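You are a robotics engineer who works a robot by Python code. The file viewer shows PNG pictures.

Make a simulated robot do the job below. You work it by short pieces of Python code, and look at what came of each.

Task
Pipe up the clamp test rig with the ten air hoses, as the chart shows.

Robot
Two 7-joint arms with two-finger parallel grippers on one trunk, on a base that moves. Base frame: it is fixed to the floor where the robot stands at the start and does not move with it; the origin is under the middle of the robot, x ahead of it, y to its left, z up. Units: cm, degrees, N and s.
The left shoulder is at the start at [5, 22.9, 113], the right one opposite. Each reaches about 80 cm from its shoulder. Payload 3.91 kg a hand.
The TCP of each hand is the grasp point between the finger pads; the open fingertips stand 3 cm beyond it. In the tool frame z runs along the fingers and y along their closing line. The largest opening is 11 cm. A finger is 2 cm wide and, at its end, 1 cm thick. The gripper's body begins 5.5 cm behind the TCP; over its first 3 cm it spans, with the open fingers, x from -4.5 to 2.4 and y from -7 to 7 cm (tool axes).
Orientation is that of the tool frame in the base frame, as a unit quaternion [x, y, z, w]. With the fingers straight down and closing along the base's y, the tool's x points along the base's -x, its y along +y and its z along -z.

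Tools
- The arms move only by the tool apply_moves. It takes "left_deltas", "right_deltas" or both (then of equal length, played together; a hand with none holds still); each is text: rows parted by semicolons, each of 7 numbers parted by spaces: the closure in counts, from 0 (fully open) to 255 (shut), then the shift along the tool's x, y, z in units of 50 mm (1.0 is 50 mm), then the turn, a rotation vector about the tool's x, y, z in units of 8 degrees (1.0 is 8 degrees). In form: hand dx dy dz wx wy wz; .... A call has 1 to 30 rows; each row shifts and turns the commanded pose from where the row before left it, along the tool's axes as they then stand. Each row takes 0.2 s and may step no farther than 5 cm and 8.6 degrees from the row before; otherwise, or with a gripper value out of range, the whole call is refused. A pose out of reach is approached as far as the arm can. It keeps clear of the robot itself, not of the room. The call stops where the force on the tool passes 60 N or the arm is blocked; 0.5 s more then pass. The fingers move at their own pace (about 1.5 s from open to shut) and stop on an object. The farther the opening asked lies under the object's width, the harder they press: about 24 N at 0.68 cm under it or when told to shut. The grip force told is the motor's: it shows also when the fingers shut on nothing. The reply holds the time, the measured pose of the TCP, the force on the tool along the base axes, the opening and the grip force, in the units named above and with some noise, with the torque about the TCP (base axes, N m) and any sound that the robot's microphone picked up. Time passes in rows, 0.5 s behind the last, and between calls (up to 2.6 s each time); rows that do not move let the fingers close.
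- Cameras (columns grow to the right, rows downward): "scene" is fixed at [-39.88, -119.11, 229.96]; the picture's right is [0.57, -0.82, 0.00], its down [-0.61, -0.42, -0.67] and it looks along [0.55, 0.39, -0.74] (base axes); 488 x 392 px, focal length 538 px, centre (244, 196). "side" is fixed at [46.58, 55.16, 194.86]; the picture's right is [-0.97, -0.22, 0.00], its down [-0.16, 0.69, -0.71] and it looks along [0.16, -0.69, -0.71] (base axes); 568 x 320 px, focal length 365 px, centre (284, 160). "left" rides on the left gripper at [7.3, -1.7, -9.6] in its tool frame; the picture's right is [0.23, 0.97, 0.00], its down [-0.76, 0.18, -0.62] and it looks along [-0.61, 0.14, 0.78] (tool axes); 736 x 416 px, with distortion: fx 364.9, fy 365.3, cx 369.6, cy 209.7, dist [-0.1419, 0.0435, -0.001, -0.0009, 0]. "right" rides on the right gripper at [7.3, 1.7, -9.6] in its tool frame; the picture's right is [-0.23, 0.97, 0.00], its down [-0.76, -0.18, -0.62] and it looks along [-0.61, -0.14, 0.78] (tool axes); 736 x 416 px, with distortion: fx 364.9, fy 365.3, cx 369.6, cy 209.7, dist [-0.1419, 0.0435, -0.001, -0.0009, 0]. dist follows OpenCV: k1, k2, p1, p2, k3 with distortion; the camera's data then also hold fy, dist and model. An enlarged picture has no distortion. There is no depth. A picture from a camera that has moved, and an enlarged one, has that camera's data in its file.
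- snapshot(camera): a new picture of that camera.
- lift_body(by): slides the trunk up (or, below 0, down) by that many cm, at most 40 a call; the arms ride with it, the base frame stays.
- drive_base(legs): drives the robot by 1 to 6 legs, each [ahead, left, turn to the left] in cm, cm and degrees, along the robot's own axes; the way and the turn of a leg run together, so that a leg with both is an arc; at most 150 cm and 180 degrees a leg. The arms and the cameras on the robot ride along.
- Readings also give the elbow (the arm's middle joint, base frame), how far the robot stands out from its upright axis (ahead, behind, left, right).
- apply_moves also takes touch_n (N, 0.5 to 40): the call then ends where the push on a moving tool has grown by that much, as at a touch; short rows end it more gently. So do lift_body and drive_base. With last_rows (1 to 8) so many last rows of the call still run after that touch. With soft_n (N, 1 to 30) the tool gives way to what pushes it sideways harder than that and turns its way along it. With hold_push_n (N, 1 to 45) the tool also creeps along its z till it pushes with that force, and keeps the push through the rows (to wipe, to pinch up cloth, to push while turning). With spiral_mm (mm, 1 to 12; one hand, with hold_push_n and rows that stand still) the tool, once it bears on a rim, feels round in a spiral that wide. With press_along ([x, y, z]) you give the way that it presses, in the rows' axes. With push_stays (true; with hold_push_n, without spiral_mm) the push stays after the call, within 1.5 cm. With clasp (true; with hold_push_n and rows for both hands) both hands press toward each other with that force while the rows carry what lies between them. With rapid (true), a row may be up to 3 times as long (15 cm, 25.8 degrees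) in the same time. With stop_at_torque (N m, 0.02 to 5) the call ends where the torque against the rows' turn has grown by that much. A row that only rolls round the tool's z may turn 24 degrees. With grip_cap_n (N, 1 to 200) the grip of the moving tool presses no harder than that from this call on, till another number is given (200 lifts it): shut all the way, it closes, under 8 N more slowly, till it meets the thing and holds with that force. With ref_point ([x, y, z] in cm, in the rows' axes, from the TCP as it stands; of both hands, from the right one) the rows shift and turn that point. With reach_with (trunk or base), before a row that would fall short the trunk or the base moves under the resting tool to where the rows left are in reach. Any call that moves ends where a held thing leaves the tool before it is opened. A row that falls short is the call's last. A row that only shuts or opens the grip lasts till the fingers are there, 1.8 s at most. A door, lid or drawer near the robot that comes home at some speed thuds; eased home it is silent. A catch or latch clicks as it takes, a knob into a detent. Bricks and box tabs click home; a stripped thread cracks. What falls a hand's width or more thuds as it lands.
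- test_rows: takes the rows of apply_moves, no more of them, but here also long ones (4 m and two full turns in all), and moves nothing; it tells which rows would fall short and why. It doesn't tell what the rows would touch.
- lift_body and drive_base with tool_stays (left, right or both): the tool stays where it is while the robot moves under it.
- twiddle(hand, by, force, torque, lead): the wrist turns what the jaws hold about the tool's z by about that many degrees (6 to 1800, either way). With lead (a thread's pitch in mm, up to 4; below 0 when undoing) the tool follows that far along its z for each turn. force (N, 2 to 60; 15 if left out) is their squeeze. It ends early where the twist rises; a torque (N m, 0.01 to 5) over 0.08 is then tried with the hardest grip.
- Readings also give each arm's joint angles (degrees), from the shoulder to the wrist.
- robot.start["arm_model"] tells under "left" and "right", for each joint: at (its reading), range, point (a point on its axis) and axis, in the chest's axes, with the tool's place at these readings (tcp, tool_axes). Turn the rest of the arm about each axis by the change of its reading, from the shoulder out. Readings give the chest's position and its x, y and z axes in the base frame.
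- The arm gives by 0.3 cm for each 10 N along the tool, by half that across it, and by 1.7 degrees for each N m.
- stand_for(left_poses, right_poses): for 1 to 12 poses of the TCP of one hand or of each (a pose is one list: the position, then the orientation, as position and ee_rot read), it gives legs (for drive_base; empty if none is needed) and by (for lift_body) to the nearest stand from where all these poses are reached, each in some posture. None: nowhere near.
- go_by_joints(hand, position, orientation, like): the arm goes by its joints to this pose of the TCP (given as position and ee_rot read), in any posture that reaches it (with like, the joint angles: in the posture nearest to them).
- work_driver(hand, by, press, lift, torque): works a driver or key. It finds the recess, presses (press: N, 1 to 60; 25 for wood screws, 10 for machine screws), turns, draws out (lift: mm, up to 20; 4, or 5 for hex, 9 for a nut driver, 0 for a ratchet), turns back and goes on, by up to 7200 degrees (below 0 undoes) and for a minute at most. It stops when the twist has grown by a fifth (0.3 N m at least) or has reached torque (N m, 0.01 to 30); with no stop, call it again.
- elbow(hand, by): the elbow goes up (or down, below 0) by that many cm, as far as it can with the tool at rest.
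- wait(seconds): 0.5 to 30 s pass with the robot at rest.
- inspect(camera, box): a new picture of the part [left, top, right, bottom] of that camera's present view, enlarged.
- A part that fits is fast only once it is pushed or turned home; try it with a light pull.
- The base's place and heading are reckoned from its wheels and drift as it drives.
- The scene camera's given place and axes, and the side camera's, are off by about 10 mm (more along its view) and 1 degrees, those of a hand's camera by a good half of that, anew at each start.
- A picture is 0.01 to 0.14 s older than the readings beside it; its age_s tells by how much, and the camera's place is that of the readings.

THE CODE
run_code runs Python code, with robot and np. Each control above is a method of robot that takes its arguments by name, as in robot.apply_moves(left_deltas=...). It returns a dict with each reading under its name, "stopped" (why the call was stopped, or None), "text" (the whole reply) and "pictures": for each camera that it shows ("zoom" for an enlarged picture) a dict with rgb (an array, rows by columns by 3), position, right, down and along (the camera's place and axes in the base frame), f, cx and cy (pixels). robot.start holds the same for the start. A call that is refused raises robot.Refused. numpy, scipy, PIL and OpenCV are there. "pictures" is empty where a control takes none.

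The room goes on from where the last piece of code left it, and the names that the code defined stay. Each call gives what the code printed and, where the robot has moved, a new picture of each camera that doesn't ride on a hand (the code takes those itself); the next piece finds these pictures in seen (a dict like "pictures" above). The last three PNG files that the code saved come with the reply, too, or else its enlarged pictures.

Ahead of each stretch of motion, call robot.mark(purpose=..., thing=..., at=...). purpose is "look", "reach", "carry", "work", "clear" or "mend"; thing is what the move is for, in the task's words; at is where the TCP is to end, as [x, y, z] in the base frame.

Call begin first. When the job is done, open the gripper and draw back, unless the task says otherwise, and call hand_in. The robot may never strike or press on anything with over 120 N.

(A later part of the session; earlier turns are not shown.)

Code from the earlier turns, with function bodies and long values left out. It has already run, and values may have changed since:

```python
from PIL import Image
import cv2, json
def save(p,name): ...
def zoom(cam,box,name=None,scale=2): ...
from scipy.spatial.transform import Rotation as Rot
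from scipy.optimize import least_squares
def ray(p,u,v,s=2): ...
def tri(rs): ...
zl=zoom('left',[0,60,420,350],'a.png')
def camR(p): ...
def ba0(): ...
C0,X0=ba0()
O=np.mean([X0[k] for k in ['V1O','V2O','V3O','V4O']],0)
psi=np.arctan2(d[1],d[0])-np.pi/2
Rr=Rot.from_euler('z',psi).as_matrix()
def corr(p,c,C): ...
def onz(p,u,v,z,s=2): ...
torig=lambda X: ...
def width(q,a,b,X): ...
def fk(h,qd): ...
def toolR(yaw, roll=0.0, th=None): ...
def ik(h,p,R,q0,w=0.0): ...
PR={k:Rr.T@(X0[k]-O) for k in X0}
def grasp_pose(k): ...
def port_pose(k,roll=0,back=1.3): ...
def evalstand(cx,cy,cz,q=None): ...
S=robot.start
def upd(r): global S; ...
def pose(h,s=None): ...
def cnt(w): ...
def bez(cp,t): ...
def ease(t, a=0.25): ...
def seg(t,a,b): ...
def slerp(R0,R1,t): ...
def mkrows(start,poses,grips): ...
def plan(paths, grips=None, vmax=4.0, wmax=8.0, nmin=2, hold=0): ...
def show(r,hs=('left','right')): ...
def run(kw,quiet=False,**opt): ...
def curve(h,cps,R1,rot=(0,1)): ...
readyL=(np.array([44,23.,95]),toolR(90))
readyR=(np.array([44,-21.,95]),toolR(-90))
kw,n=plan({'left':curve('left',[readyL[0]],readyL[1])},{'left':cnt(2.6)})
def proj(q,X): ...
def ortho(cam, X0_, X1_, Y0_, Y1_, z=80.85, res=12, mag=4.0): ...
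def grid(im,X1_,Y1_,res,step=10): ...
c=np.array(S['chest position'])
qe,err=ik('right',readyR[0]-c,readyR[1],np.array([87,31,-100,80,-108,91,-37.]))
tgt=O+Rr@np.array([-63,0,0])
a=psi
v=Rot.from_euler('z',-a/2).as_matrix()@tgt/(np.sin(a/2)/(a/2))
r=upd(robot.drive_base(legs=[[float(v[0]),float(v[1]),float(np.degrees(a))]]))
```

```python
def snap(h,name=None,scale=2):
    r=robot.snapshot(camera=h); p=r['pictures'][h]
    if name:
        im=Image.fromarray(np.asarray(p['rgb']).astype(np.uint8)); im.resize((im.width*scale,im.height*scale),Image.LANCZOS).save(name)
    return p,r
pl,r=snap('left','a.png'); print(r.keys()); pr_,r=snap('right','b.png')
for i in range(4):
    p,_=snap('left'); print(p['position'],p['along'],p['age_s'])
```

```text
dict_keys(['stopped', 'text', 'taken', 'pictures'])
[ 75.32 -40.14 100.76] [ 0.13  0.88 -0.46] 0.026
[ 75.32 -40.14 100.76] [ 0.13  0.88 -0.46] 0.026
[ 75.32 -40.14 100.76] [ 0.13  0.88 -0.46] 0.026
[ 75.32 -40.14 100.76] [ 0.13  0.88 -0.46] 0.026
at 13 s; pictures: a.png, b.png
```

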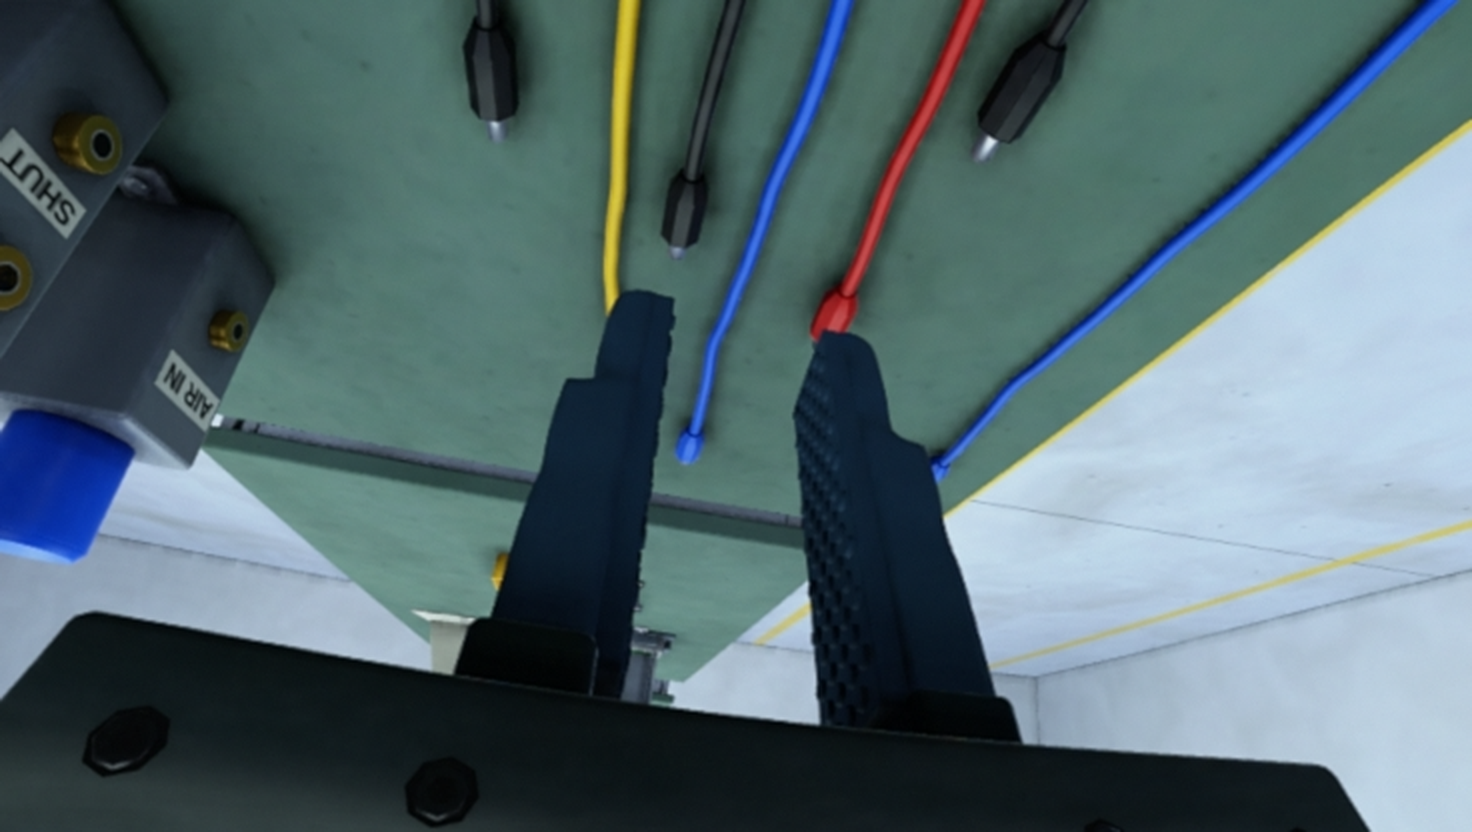

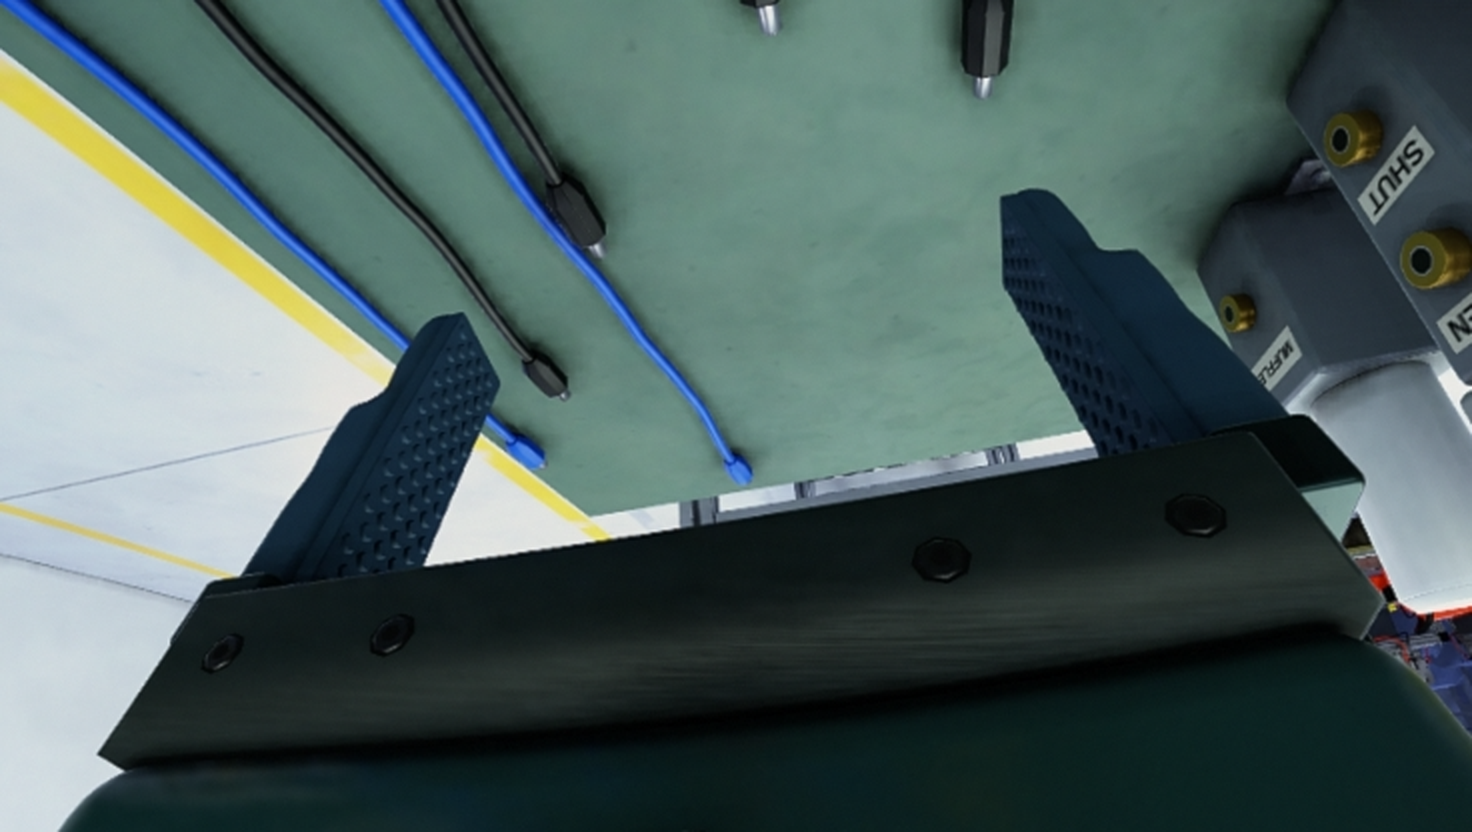

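```python
NOM={}
for h in('left','right'):
    p=robot.start['pictures'][h]; P0,R0=pose(h,robot.start); NOM[h]=(R0.T@(p['position']-P0),R0.T@camR(p)); print(h,NOM[h][0]); print(np.round(NOM[h][1].T,4).tolist())
CH={'left':C0['left'].copy(),'right':C0['right'].copy()}
PORT={'AIR':(41.98,84.8),'MUF':(-41.98,84.8),'AO':(30.99,90.1),'AS':(30.99,84.8),'BO':(20.49,90.1),'BS':(20.49,84.8),'CO':(-20.49,90.1),'CS':(-20.49,84.8),'DO':(-30.99,90.1),'DS':(-30.99,84.8),'SUP':(10.4,84.8),'EXH':(-10.4,84.8)}
for i,y in enumerate([6.3,2.1,-2.1,-6.3]): PORT['V%dO'%(i+1)]=(y,84.8); PORT['V%dS'%(i+1)]=(y,89.5)
PORT={k:np.array([0,y,z]) for k,(y,z) in PORT.items()}
toW=lambda X: np.asarray(X,float)@Rr.T+O
def projd(q,X):
    c=(np.asarray(X,float)-np.array(q['position']))@camR(q); x=c[...,0]/c[...,2]; y=c[...,1]/c[...,2]
    if q.get('dist') is not None:
        k1,k2,p1,p2,k3=q['dist']; r2=x*x+y*y; s=1+k1*r2+k2*r2*r2
        x,y=x*s+2*p1*x*y+p2*(r2+2*x*x),y*s+p1*(r2+2*y*y)+2*p2*x*y
    return np.stack([q['cx']+q['f']*x,q['cy']+q.get('fy',q['f'])*y],-1)
def zoom_at(h,full,X,w=124):
    uv=projd(corr(full,h,CH),X); hh=w*416/736
    l=int(np.clip(uv[0]-w/2,0,736-w)); t=int(np.clip(uv[1]-hh/2,0,416-hh))
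    return robot.inspect(camera=h,box=[l,t,l+int(w),t+int(hh)])['pictures']['zoom']
def rectify(q,c,ex,ey,half,res):
    g=(np.arange(int(2*half*res))+.5)/res-half; A,B=np.meshgrid(g,g)
    W=c+A[...,None]*ex+B[...,None]*ey; w=projd(q,W).astype(np.float32)-.5
    return cv2.remap(np.asarray(q['rgb']).astype(np.uint8),w[...,0],w[...,1],cv2.INTER_LINEAR)
ims=[];ZZ=[]
for h,full,ks in(('left',pl,['AS','AIR']),('right',pr_,['DS','DO','MUF'])):
    for k in ks:
        z=zoom_at(h,full,toW(PORT[k])); ZZ.append((h,k,z))
        ims.append(rectify(corr(z,h,CH),toW(PORT[k]),-Rr[:,1],-Rr[:,2],2.0,70))
print({a:b for a,b in z.items() if a!='rgb'})
Image.fromarray(np.hstack(ims)).save('a.png')
zoom('left',[270,135,490,260],'b.png'); zoom('right',[470,80,690,205],'c.png');
```

```text
left [ 7.2  -1.72 -9.51]
[[0.2256, 0.9742, -0.0009], [-0.7632, 0.1761, -0.6218], [-0.6056, 0.141, 0.7832]]
right [ 7.24  1.7  -9.27]
[[-0.2263, 0.9741, -0.002], [-0.7619, -0.1783, -0.6226], [-0.6069, -0.1392, 0.7825]]
{'position': array([ 68.47, -61.87, 100.58]), 'right': array([ 0.87, -0.49,  0.1 ]), 'down': array([-0.3 , -0.35,  0.89]), 'along': array([-0.4 , -0.8 , -0.45]), 'f': 1832.8, 'cx': -846.0, 'cy': 434.9, 'age_s': 0.031}
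at 13 s; pictures: a.png, b.png, c.png
```

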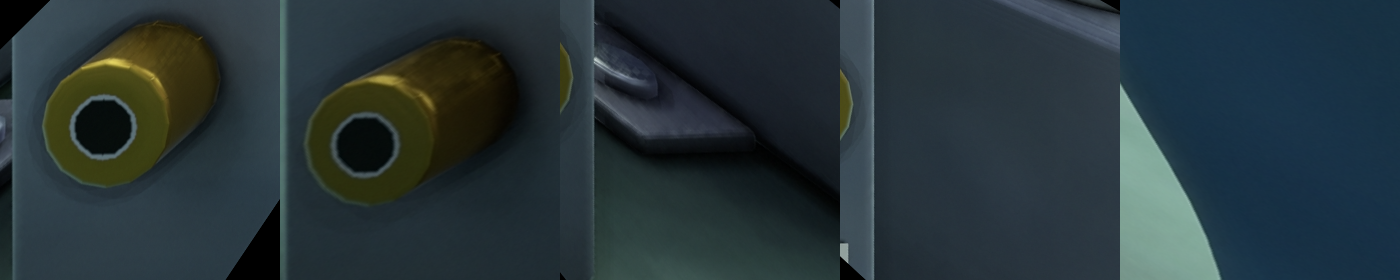

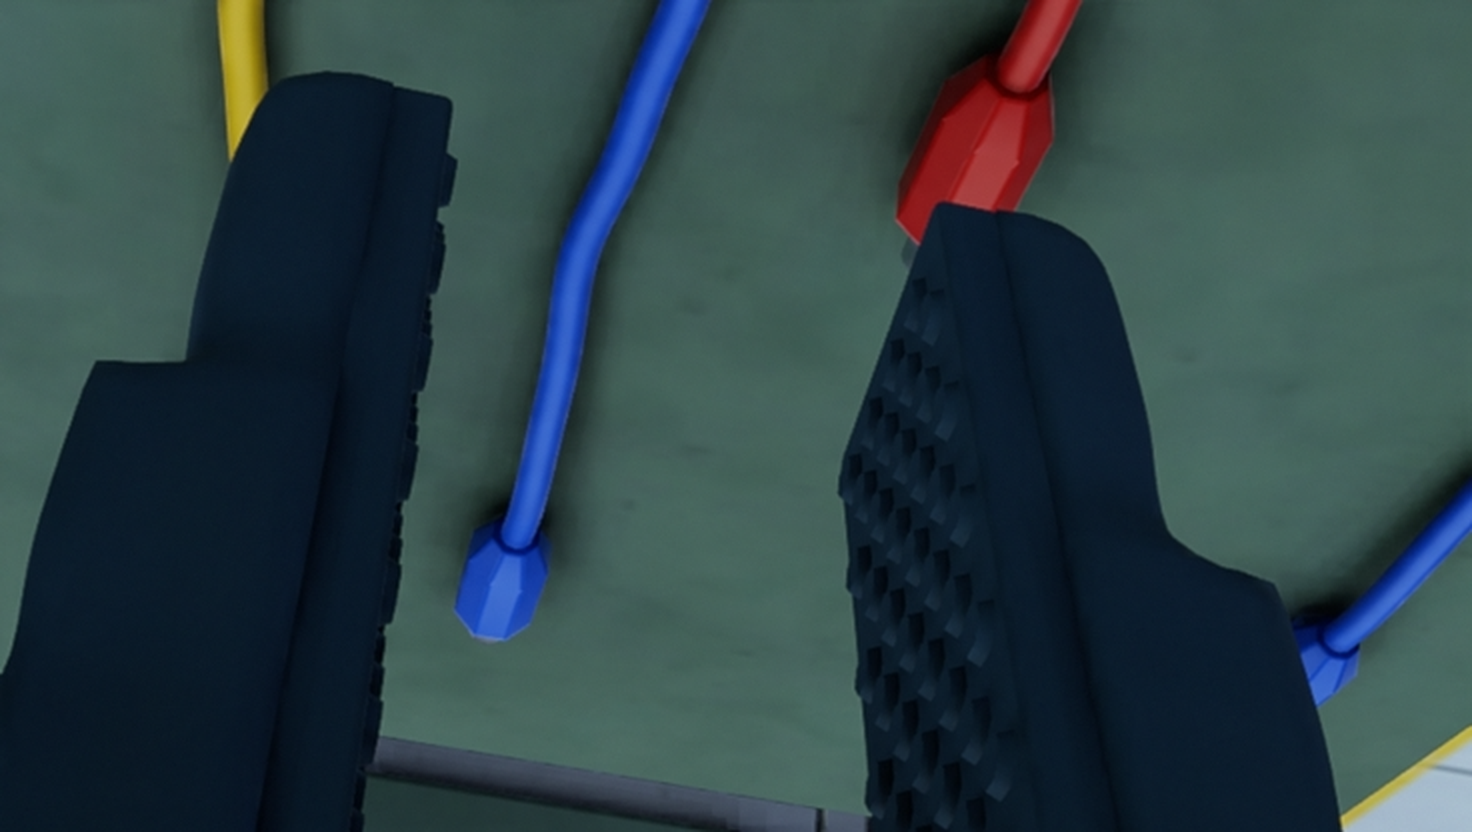

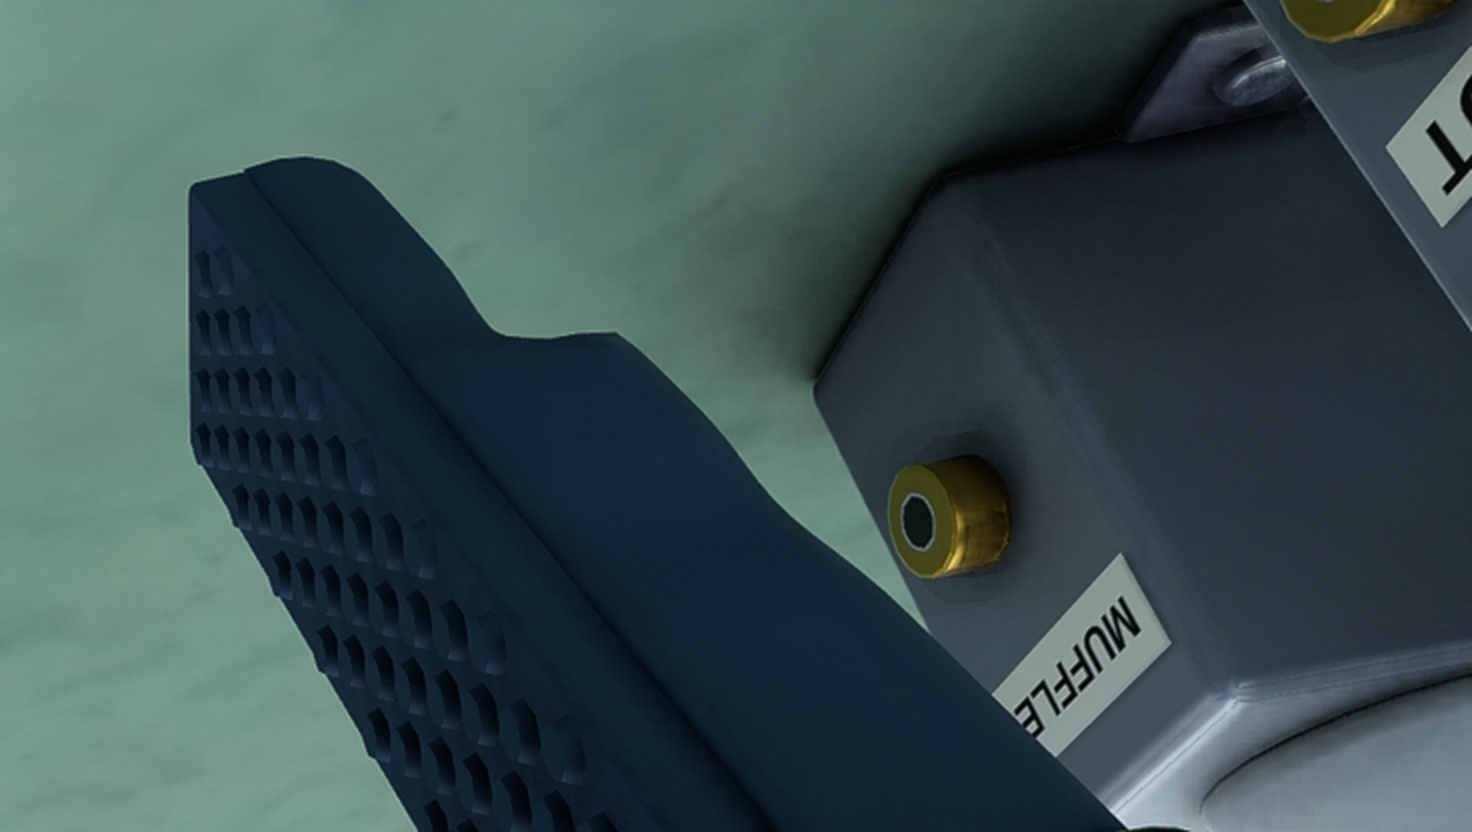

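```python
for h,p in(('left',pl),('right',pr_)):
    P0,R0=pose(h); print(h,R0.T@(p['position']-P0),np.degrees(Rot.from_matrix(NOM[h][1].T@R0.T@camR(p)).as_rotvec()))
def findport(h,z,Xw,half=2.0,res=60,dbg=None):
    q=corr(z,h,CH); im=rectify(q,Xw,-Rr[:,1],-Rr[:,2],half,res).astype(np.float32)
    yel=np.clip((im[...,0]+im[...,1])/2-im[...,2],0,None); gray=im.mean(2)
    n=int(.72*res); g=np.arange(-n,n+1)/res; rr=np.hypot(*np.meshgrid(g,g))
    T=((rr>.47)).astype(np.float32); M=(rr<.72).astype(np.float32)
    T=(T-(T*M).sum()/M.sum())*M
    y=np.clip(yel/(im.sum(2)+30)*3,0,.5); sc=cv2.filter2D(y,-1,T,borderType=cv2.BORDER_CONSTANT)/np.abs(T).sum()*2
    j,i=np.unravel_index(sc.argmax(),sc.shape); c=np.array([i,j],float)
    # refine on the inner edge of the pale ring
    from scipy.ndimage import map_coordinates,gaussian_filter
    gs=gaussian_filter(im[...,2],0.8)
    for it in range(2):
        an=np.linspace(0,2*np.pi,72,endpoint=False); rs=np.arange(.28,.58,.004)*res
        pr=map_coordinates(gs,[c[1]+np.sin(an)[:,None]*rs,c[0]+np.cos(an)[:,None]*rs],order=1)
        w=np.clip(pr-(pr.max(1,keepdims=True)+np.median(pr,1,keepdims=True))/2,0,None); rad=(w*rs).sum(1)/(w.sum(1)+1e-9)
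        ok=(pr.max(1)-np.median(pr,1))>0.4*np.median(pr.max(1)-np.median(pr,1))
        pts=np.c_[c[0]+np.cos(an)*rad,c[1]+np.sin(an)*rad][ok]
        s=least_squares(lambda x:np.hypot(*(pts-x[:2]).T)-x[2],np.r_[c,.43*res],loss='cauchy',f_scale=.5); c=s.x[:2]
    rms=np.median(np.abs(s.fun))/res
    a,b=(c+.5)/res-half; Xp=Xw-Rr[:,1]*a-Rr[:,2]*b; uv=projd(q,Xp)
    if dbg is not None:
        d=im.astype(np.uint8).copy(); cv2.circle(d,tuple(np.round(c*16).astype(int)),int(s.x[2]*16),(255,0,0),1,cv2.LINE_AA,4); dbg.append(d)
    return dict(uv=uv,xy=np.array([(uv[0]-z['cx'])/z['f'],(uv[1]-z['cy'])/z['f']]),X=Xp,r=s.x[2]/res,rms=rms,score=sc.max(),frac=ok.mean())
def nxy(p,u,v,s=2):
    o,d=ray(p,u,v,s); c=camR(p).T@d; return c[:2]/c[2]
# observations: (hand, camera position, camera axes, rig point, normalised xy, sigma cm, view id)
OB=[]
def addob(h,p,Xr,xy,sg,vid,nm=''): OB.append(dict(h=h,o=np.array(p['position'],float),R=camR(p),X=np.array(Xr,float),xy=np.array(xy),sg=sg,vid=vid,nm=nm))
tipR=lambda k:np.r_[PR[k][:2],80.8]
for k,u,v in[('AS',101,145),('AIR',235,331)]: addob('left',pl,PORT[k],nxy(pl,u,v),.05,0,k)
for k,u,v in[('K1L',499,136),('K2L',678,256),('K3L',980,157)]: addob('left',pl,tipR(k),nxy(pl,u,v),.2,0,k)
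for k,u,v in[('DS',1340,140),('DO',1420,260),('MUF',1229,314)]: addob('right',pr_,PORT[k],nxy(pr_,u,v),.05,1,k)
for k,u,v in[('K1R',983,94),('K2R',771,32),('K3R',601,254),('K4R',566,397)]: addob('right',pr_,tipR(k),nxy(pr_,u,v),.2,1,k)
EXTRA=[]
def calib(verbose=True,sv=(.03,.04)):
    global O,Rr,psi,CH,VD
    vids=sorted({o['vid'] for o in OB}); vi={v:i for i,v in enumerate(vids)}
    def unp(x): return x[:3],x[3:6],{'left':x[6:12],'right':x[12:18]},x[18:].reshape(-1,6)
    def res(x,det=False):
        O_,w,C,V=unp(x); R_=Rot.from_rotvec([w[0],w[1],0]).as_matrix()@Rot.from_euler('z',w[2]).as_matrix(); r=[]
        for o in OB:
            c=C[o['h']]+V[vi[o['vid']]]; R=o['R']@Rot.from_rotvec(c[3:]).as_matrix(); p=o['o']+o['R']@c[:3]
            q=R.T@(R_@(o['X']-[0,0,85])+[0,0,85]+O_-p); e=(q[:2]/q[2]-o['xy'])*q[2]; r+=list(e/o['sg'])
            if det: print(o['h'],o['vid'],o['nm'],np.round(e,3))
        for h in C: r+=list(C[h][:3]/.45)+list(C[h][3:]/np.radians(.45))
        r+=list(w[:2]/np.radians(.03))+[O_[2]/1.]
        r+=list((V[:,:3]/sv[0]).ravel())+list((V[:,3:]/np.radians(sv[1])).ravel())
        for f in EXTRA: r+=list(f(O_,R_,C))
        return np.array(r)
    x0=np.r_[O,0,0,psi,CH['left'],CH['right'],np.zeros(6*len(vids))]
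    s=least_squares(res,x0,loss='soft_l1',f_scale=2.,x_scale=np.r_[np.tile([1,1,1,.02,.02,.02],3+len(vids))]); O,w,CH,V=unp(s.x); psi=w[2]; Rr=Rot.from_euler('z',psi).as_matrix(); VD={v:V[vi[v]] for v in vids}
    if verbose>1: res(s.x,True)
    sd=np.sqrt(np.diag(np.linalg.pinv(s.jac.T@s.jac)))
    if verbose:
        print('cost %.1f n %d'%(s.cost,len(OB)),'O',O,'+-',sd[:3],'psi %.3f'%np.degrees(psi),'tilt',np.degrees(w[:2]))
        for i,h in enumerate(CH): print(h,CH[h][:3],np.degrees(CH[h][3:]),'+-',sd[6+6*i:9+6*i],np.degrees(sd[9+6*i:12+6*i]))
calib(2)
```

```text
left [ 7.23 -1.78 -9.66] [-0.    0.13 -0.1 ]
right [ 7.47  1.78 -9.54] [-0.18 -0.11  0.01]
left 0 AS [-0.   -0.01]
left 0 AIR [0.01 0.03]
left 0 K1L [ 0.13 -0.1 ]
left 0 K2L [-0.12 -0.17]
left 0 K3L [-0.17 -0.1 ]
right 1 DS [-0.04  0.01]
right 1 DO [0.07 0.03]
right 1 MUF [-0.03 -0.  ]
right 1 K1R [ 0.04 -0.3 ]
right 1 K2R [ 0.   -0.21]
right 1 K3R [ 0.06 -0.02]
right 1 K4R [0.17 0.01]
cost 10.4 n 12 O [ 89.13 -57.28   0.05] +- [0.37 0.39 0.4 ] psi -16.786 tilt [0. 0.]
left [ 0.18 -0.65  0.4 ] [-0.01  0.35 -0.59] +- [0.38 0.4  0.39] [0.33 0.42 0.36]
right [ 0.2   0.73 -0.27] [-0.16 -0.38  0.67] +- [0.39 0.42 0.37] [0.26 0.4  0.3 ]
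at 13 s; pictures: none, as the robot has not moved
```

```python
NS={'left':[],'right':[]}
def camnow(h): return robot.snapshot(camera=h)['pictures'][h]
for i in range(3):
    r=upd(robot.wait(seconds=0.5))
    for h in('left','right'):
        p=camnow(h); P0,R0=pose(h); print(h,P0,p['position'],np.round(p['along'],4).tolist(),R0.T@(p['position']-P0),S[h+'_ee_rot'],S[h+'_wrist_force'])
print(r['text'])
```

```text
left [ 76.85 -29.58  95.09] [ 75.32 -40.12 100.67] [0.1293, 0.8799, -0.4573] [ 7.22 -1.71 -9.46] [-0.577, 0.788, 0.127, 0.172] [0.0, -0.4, -0.3]
right [ 63.52 -71.69  95.  ] [ 68.48 -62.01 100.49] [-0.3969, -0.7981, -0.4534] [ 7.42  1.86 -9.48] [0.787, 0.579, -0.173, 0.128] [0.0, -0.1, 0.2]
left [ 76.86 -29.58  95.09] [ 75.32 -40.12 100.68] [0.1292, 0.8799, -0.4573] [ 7.22 -1.7  -9.47] [-0.577, 0.788, 0.127, 0.172] [-0.4, 0.1, 0.2]
right [ 63.53 -71.69  95.  ] [ 68.48 -62.01 100.49] [-0.3969, -0.7981, -0.4533] [ 7.42  1.85 -9.48] [0.787, 0.579, -0.173, 0.128] [0.2, -0.2, -0.5]
left [ 76.86 -29.58  95.09] [ 75.32 -40.12 100.68] [0.1292, 0.8799, -0.4573] [ 7.22 -1.7  -9.47] [-0.577, 0.788, 0.127, 0.172] [-0.5, 1.3, 0.1]
right [ 63.53 -71.69  95.  ] [ 68.48 -62.01 100.49] [-0.3969, -0.798, -0.4533] [ 7.42  1.85 -9.48] [0.787, 0.579, -0.173, 0.128] [-0.5, -0.2, -0.9]
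time: 14.3
left_position: [76.86, -29.58, 95.09]
left_ee_rot: [-0.577, 0.788, 0.127, 0.172]
left_wrist_force: [-0.5, 1.3, 0.1]
left_mean force: [0.01, -0.31, 0.08]
left_wrist_torque: [-0.02, -0.01, 0.0]
left_opening: 2.61
left_gripper_force: 0.0
left_joint angles: [104.7, 38.8, -109.4, 106.5, -92.1, 99.7, -25.0]
left_elbow: [68.6, -8.41, 118.57]
right_position: [63.53, -71.69, 95.0]
right_ee_rot: [0.787, 0.579, -0.173, 0.128]
right_wrist_force: [-0.5, -0.2, -0.9]
right_mean force: [-0.05, 0.22, 0.39]
right_wrist_torque: [-0.02, -0.02, 0.02]
right_opening: 10.99
right_gripper_force: 0.0
right_joint angles: [103.0, 35.5, -107.3, 105.3, -91.8, 101.1, -22.7]
right_elbow: [45.38, -85.4, 118.04]
trunk travel left (down, up): [-34.8, 15.5]
robot x, y, heading: [28.12, -38.46, -17.6]
stands out: [51.0, 29.5, 47.6, 45.9]
chest position: [27.9, -38.28, 112.79]
chest axes: [[0.9536, -0.3012, 0.0], [0.3012, 0.9536, 0.0], [0.0, 0.0, 1.0]]
at 14 s; pictures: scene, side
```

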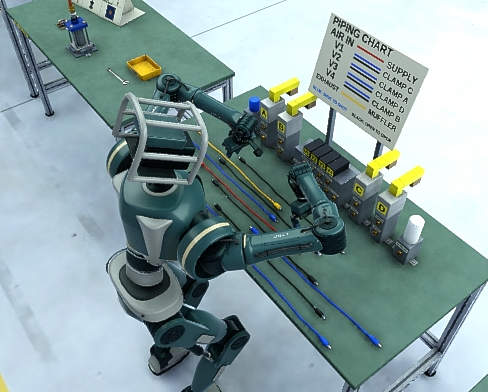

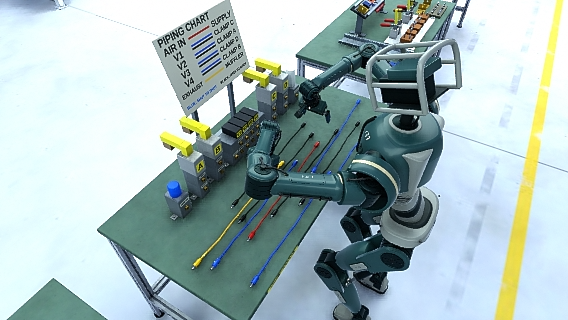

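```python
for h,sg in(('left',1),('right',-1)):
    al=np.array([-0.6062,0.140*sg,0.783]); al/=np.linalg.norm(al); ri=np.cross([0,0,-1.],al); ri/=np.linalg.norm(ri)
    if ri[1]<0: ri=-ri
    NOM[h]=(np.array([7.3,-1.72*sg,-9.55]),np.array([ri,np.cross(al,ri),al]).T); print(NOM[h][1].T)
PC={}
def toolpose(h,p):
    R=camR(p)@NOM[h][1].T; U,_,Vt=np.linalg.svd(R); R=U@Vt
    return np.array(p['position'])-R@NOM[h][0],R
def refresh():
    for h in('left','right'): PC[h]=camnow(h)
def pose(h,s=None): return toolpose(h,PC[h])
def upd(r):
    global S
    if 'left_position' in r: S=r; refresh()
    return r
refresh(); print(pose('left')[0],pose('right')[0])
f1=zoom('left',[315,135,445,215],'a.png'); f2=zoom('right',[170,140,300,213],'b.png'); f3=zoom('right',[460,85,590,158],'c.png')
```

```text
[[ 0.23  0.97  0.  ]
 [-0.76  0.18 -0.62]
 [-0.61  0.14  0.78]]
[[-0.23  0.97  0.  ]
 [-0.76 -0.18 -0.62]
 [-0.61 -0.14  0.78]]
[ 76.86 -29.47  95.06] [ 63.65 -71.66  94.92]
at 14 s; pictures: a.png, b.png, c.png
```

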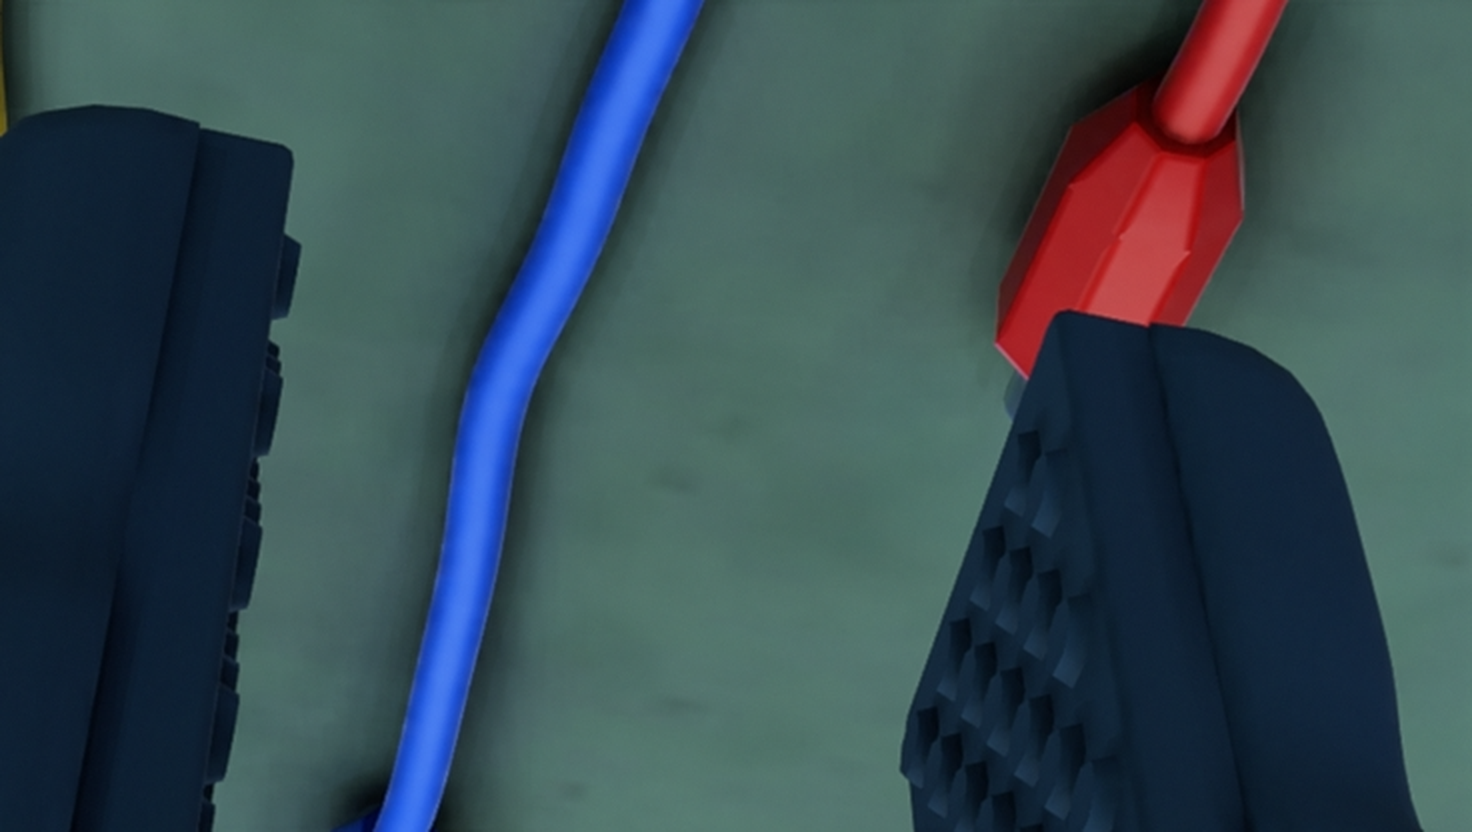

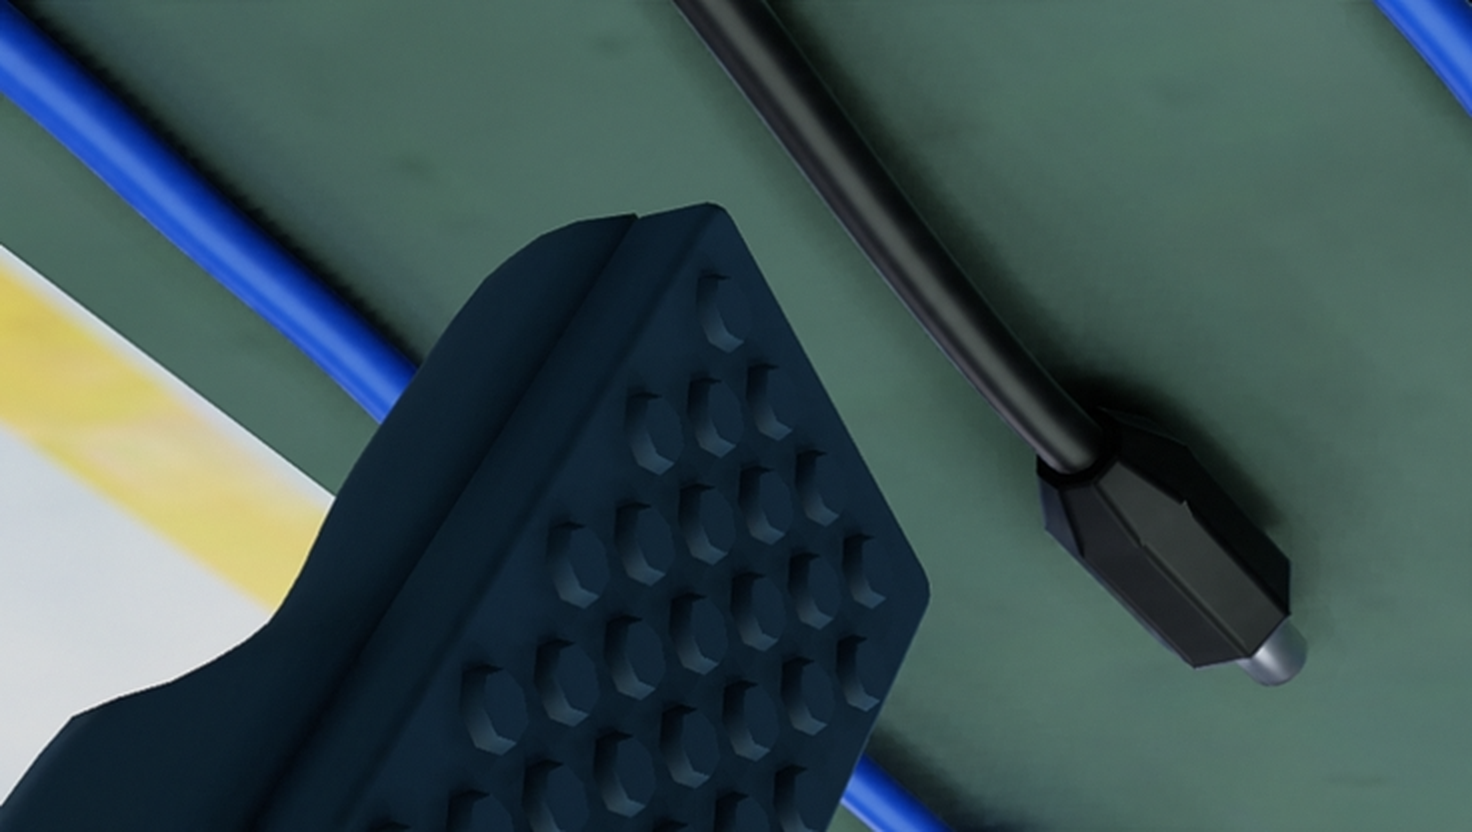

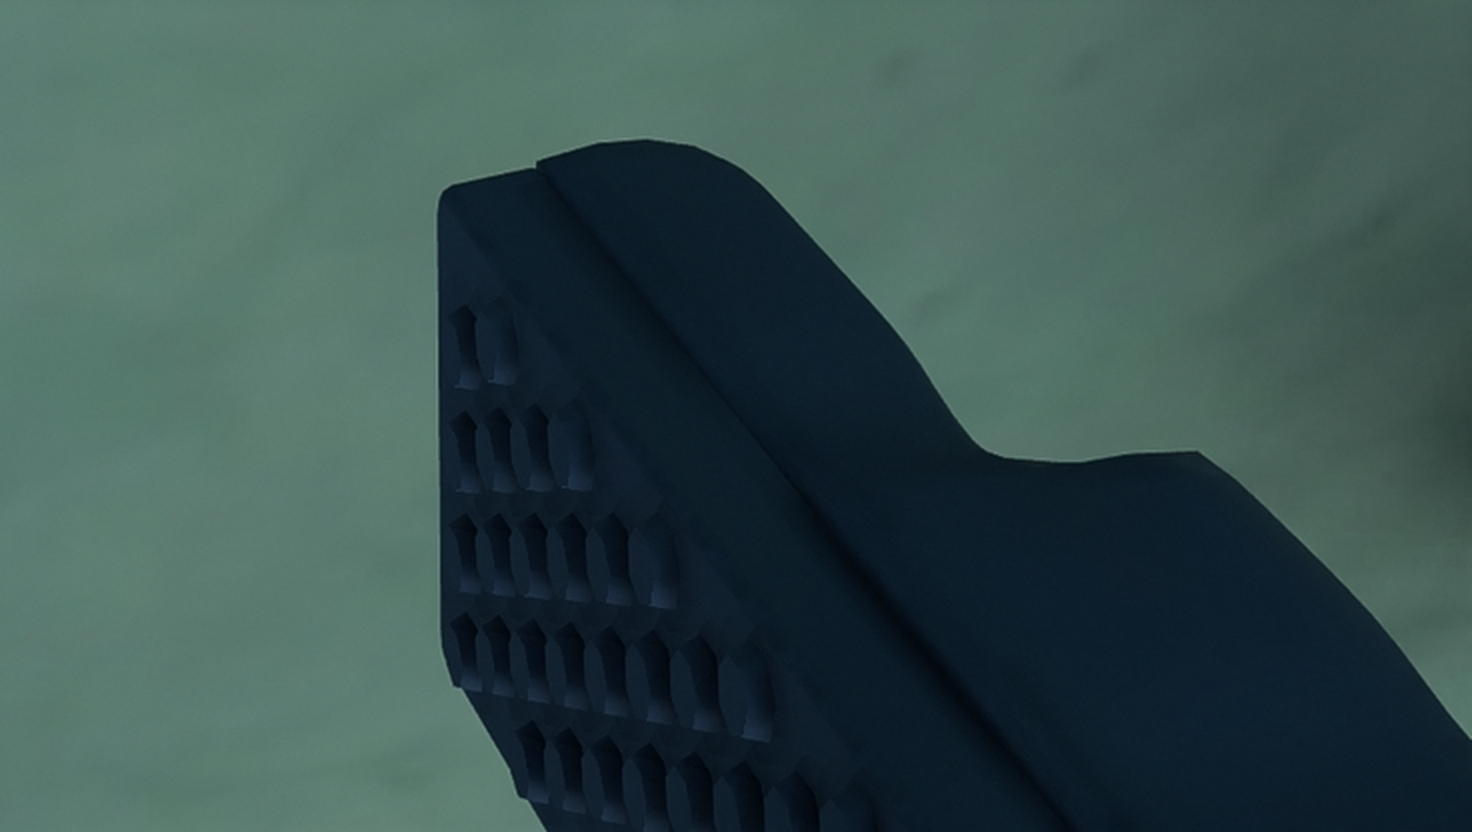

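```python
FO=[('left',f1,294,147,(1,-2.61)),('left',f1,1059,309,(1,2.61)),('left',f1,903,733,(-1,2.61)),
    ('left',zl,673,207,(1,-11.01)),('left',zl,677,331,(-1,-11.01)),('left',zl,1447,368,(1,11.01)),('left',zl,1389,462,(-1,11.01)),
    ('right',f2,721,201,(1,-10.99)),('right',f2,934,592,(-1,-10.99)),('right',f3,437,187,(1,10.99)),('right',f3,441,650,(-1,10.99))]
FO=[(h,nxy(p,u,v),np.array([sx*1.0,w/2+np.sign(w)*0.04,3.0])) for h,p,u,v,(sx,w) in FO]
def fres(O_,R_,C):
    r=[]
    for h,xy,X in FO:
        o,R0=NOM[h]; R=R0@Rot.from_rotvec(C[h][3:]).as_matrix(); q=R.T@(X-o-R0@C[h][:3]); r+=list((q[:2]/q[2]-xy)*q[2]/.03)
    return r
EXTRA[:]=[fres]
for o in OB: o['o']=o['o']   # first views
for h,k,z in ZZ: pass
calib(2); print(np.array(fres(O,Rr,CH)).reshape(-1,2)*.03)
```

```text
left 0 AS [-0.05 -0.01]
left 0 AIR [0.05 0.05]
left 0 K1L [ 0.14 -0.17]
left 0 K2L [-0.05 -0.25]
left 0 K3L [-0.04 -0.24]
right 1 DS [-0.03 -0.01]
right 1 DO [0.06 0.02]
right 1 MUF [-0.04  0.03]
right 1 K1R [ 0.06 -0.38]
right 1 K2R [ 0.03 -0.35]
right 1 K3R [ 0.05 -0.19]
right 1 K4R [ 0.12 -0.16]
cost 20.9 n 12 O [ 89.29 -57.08  -0.22] +- [0.09 0.09 0.08] psi -16.837 tilt [-0.    0.01]
left [ 0.03 -0.83  0.88] [-0.17  0.12 -0.32] +- [0.08 0.07 0.04] [0.3  0.28 0.14]
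right [ 0.28  0.57 -0.37] [-0.06 -0.44  0.3 ] +- [0.09 0.07 0.04] [0.24 0.31 0.14]
[[ 0.03 -0.  ]
 [-0.   -0.02]
 [-0.01  0.02]
 [ 0.01 -0.02]
 [ 0.   -0.  ]
 [-0.01 -0.02]
 [-0.03  0.06]
 [-0.01 -0.02]
 [ 0.03  0.04]
 [-0.01 -0.05]
 [-0.    0.03]]
at 14 s; pictures: none, as the robot has not moved
```

```python
UP=np.array([0,0,1.])
GF,GD=2.5,2.54   # plug shoulder ahead of / under the TCP
def grasp_from(F,yaw):
    R=Rr@toolR(yaw); a=Rr@np.array([np.cos(np.radians(yaw)),np.sin(np.radians(yaw)),0])
    return toW(F)-GF*a+GD*UP,R
def plugF(k):
    sg=1 if k[-1]=='L' else -1
    return np.array([PR[k][0],PR[k][1]-sg*1.25,80.8]),90.*sg
def show(r,hs=('left','right')):
    print('t',r['time'],'stopped',r['stopped'])
    for h in hs:
        p,R=pose(h); F=r.get(h+'_mean force',r[h+'_wrist_force'])
        print(' ',h,'rig',torig(p),'F',Rr.T@np.array(F),'T',Rr.T@np.array(r[h+'_wrist_torque']),'open',r[h+'_opening'],'gf',r[h+'_gripper_force'],'q',np.round(r[h+'_joint angles']).astype(int))
    ex=[l for l in r['text'].split('\n') if not any(l.startswith(k) for k in ('time','left_','right_','trunk','robot x','stands','chest')) and 'joints allow' not in l]
    if ex: print('  ',' | '.join(ex))
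def err(h,tg):
    p,R=pose(h); return 'err %s pos %s rot %s'%(h,Rr.T@(p-tg[0]),Rr.T@np.degrees(Rot.from_matrix(R@tg[1].T).as_rotvec()))
T={}
for h,k in(('left','K1L'),('right','K1R')):
    p,R=grasp_from(*plugF(k)); T[h]=(p+3*UP,R)
kw,n=plan({h:curve(h,[T[h][0]+4*UP,T[h][0]],T[h][1]) for h in T},{h:cnt(2.4) for h in T},vmax=3,nmin=8); print(n,robot.test_rows(**kw)['text'])
robot.mark(purpose='reach',thing='black air hose',at=list(T['right'][0]))
r=run(kw)
for h in T: print(err(h,T[h]))
Z={}
for h,k,nm in(('left','K1L','a.png'),('right','K1R','b.png')):
    F,yaw=plugF(k); F[1]-=np.sign(yaw)*1; Z[h]=zoom_at(h,PC[h],toW(F),w=260); Image.fromarray(Z[h]['rgb']).resize((1472,832),Image.LANCZOS).save(nm)
Image.fromarray(np.vstack([PC['left']['rgb'],PC['right']['rgb']])).save('c.png')
```

```text
8 every row is in reach
t 16.4 stopped None
  left rig [-11.83  27.51  86.29] F [-1.25  0.67  0.  ] T [ 0.03 -0.    0.02] open 2.38 gf 0.0 q [  94   35 -113   84 -101   88  -39]
  right rig [-11.59 -25.29  86.23] F [ 0.03 -0.1  -0.1 ] T [-0.   -0.03  0.02] open 2.38 gf 0.1 q [  92   30 -111   81 -101   90  -39]
err left pos [ 0.07 -0.01 -0.05] rot [ 0.15 -0.04 -0.13]
err right pos [-0.01  0.02 -0.11] rot [ 0.08  0.17 -0.33]
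at 16 s; pictures: scene, side, a.png, b.png, c.png
```

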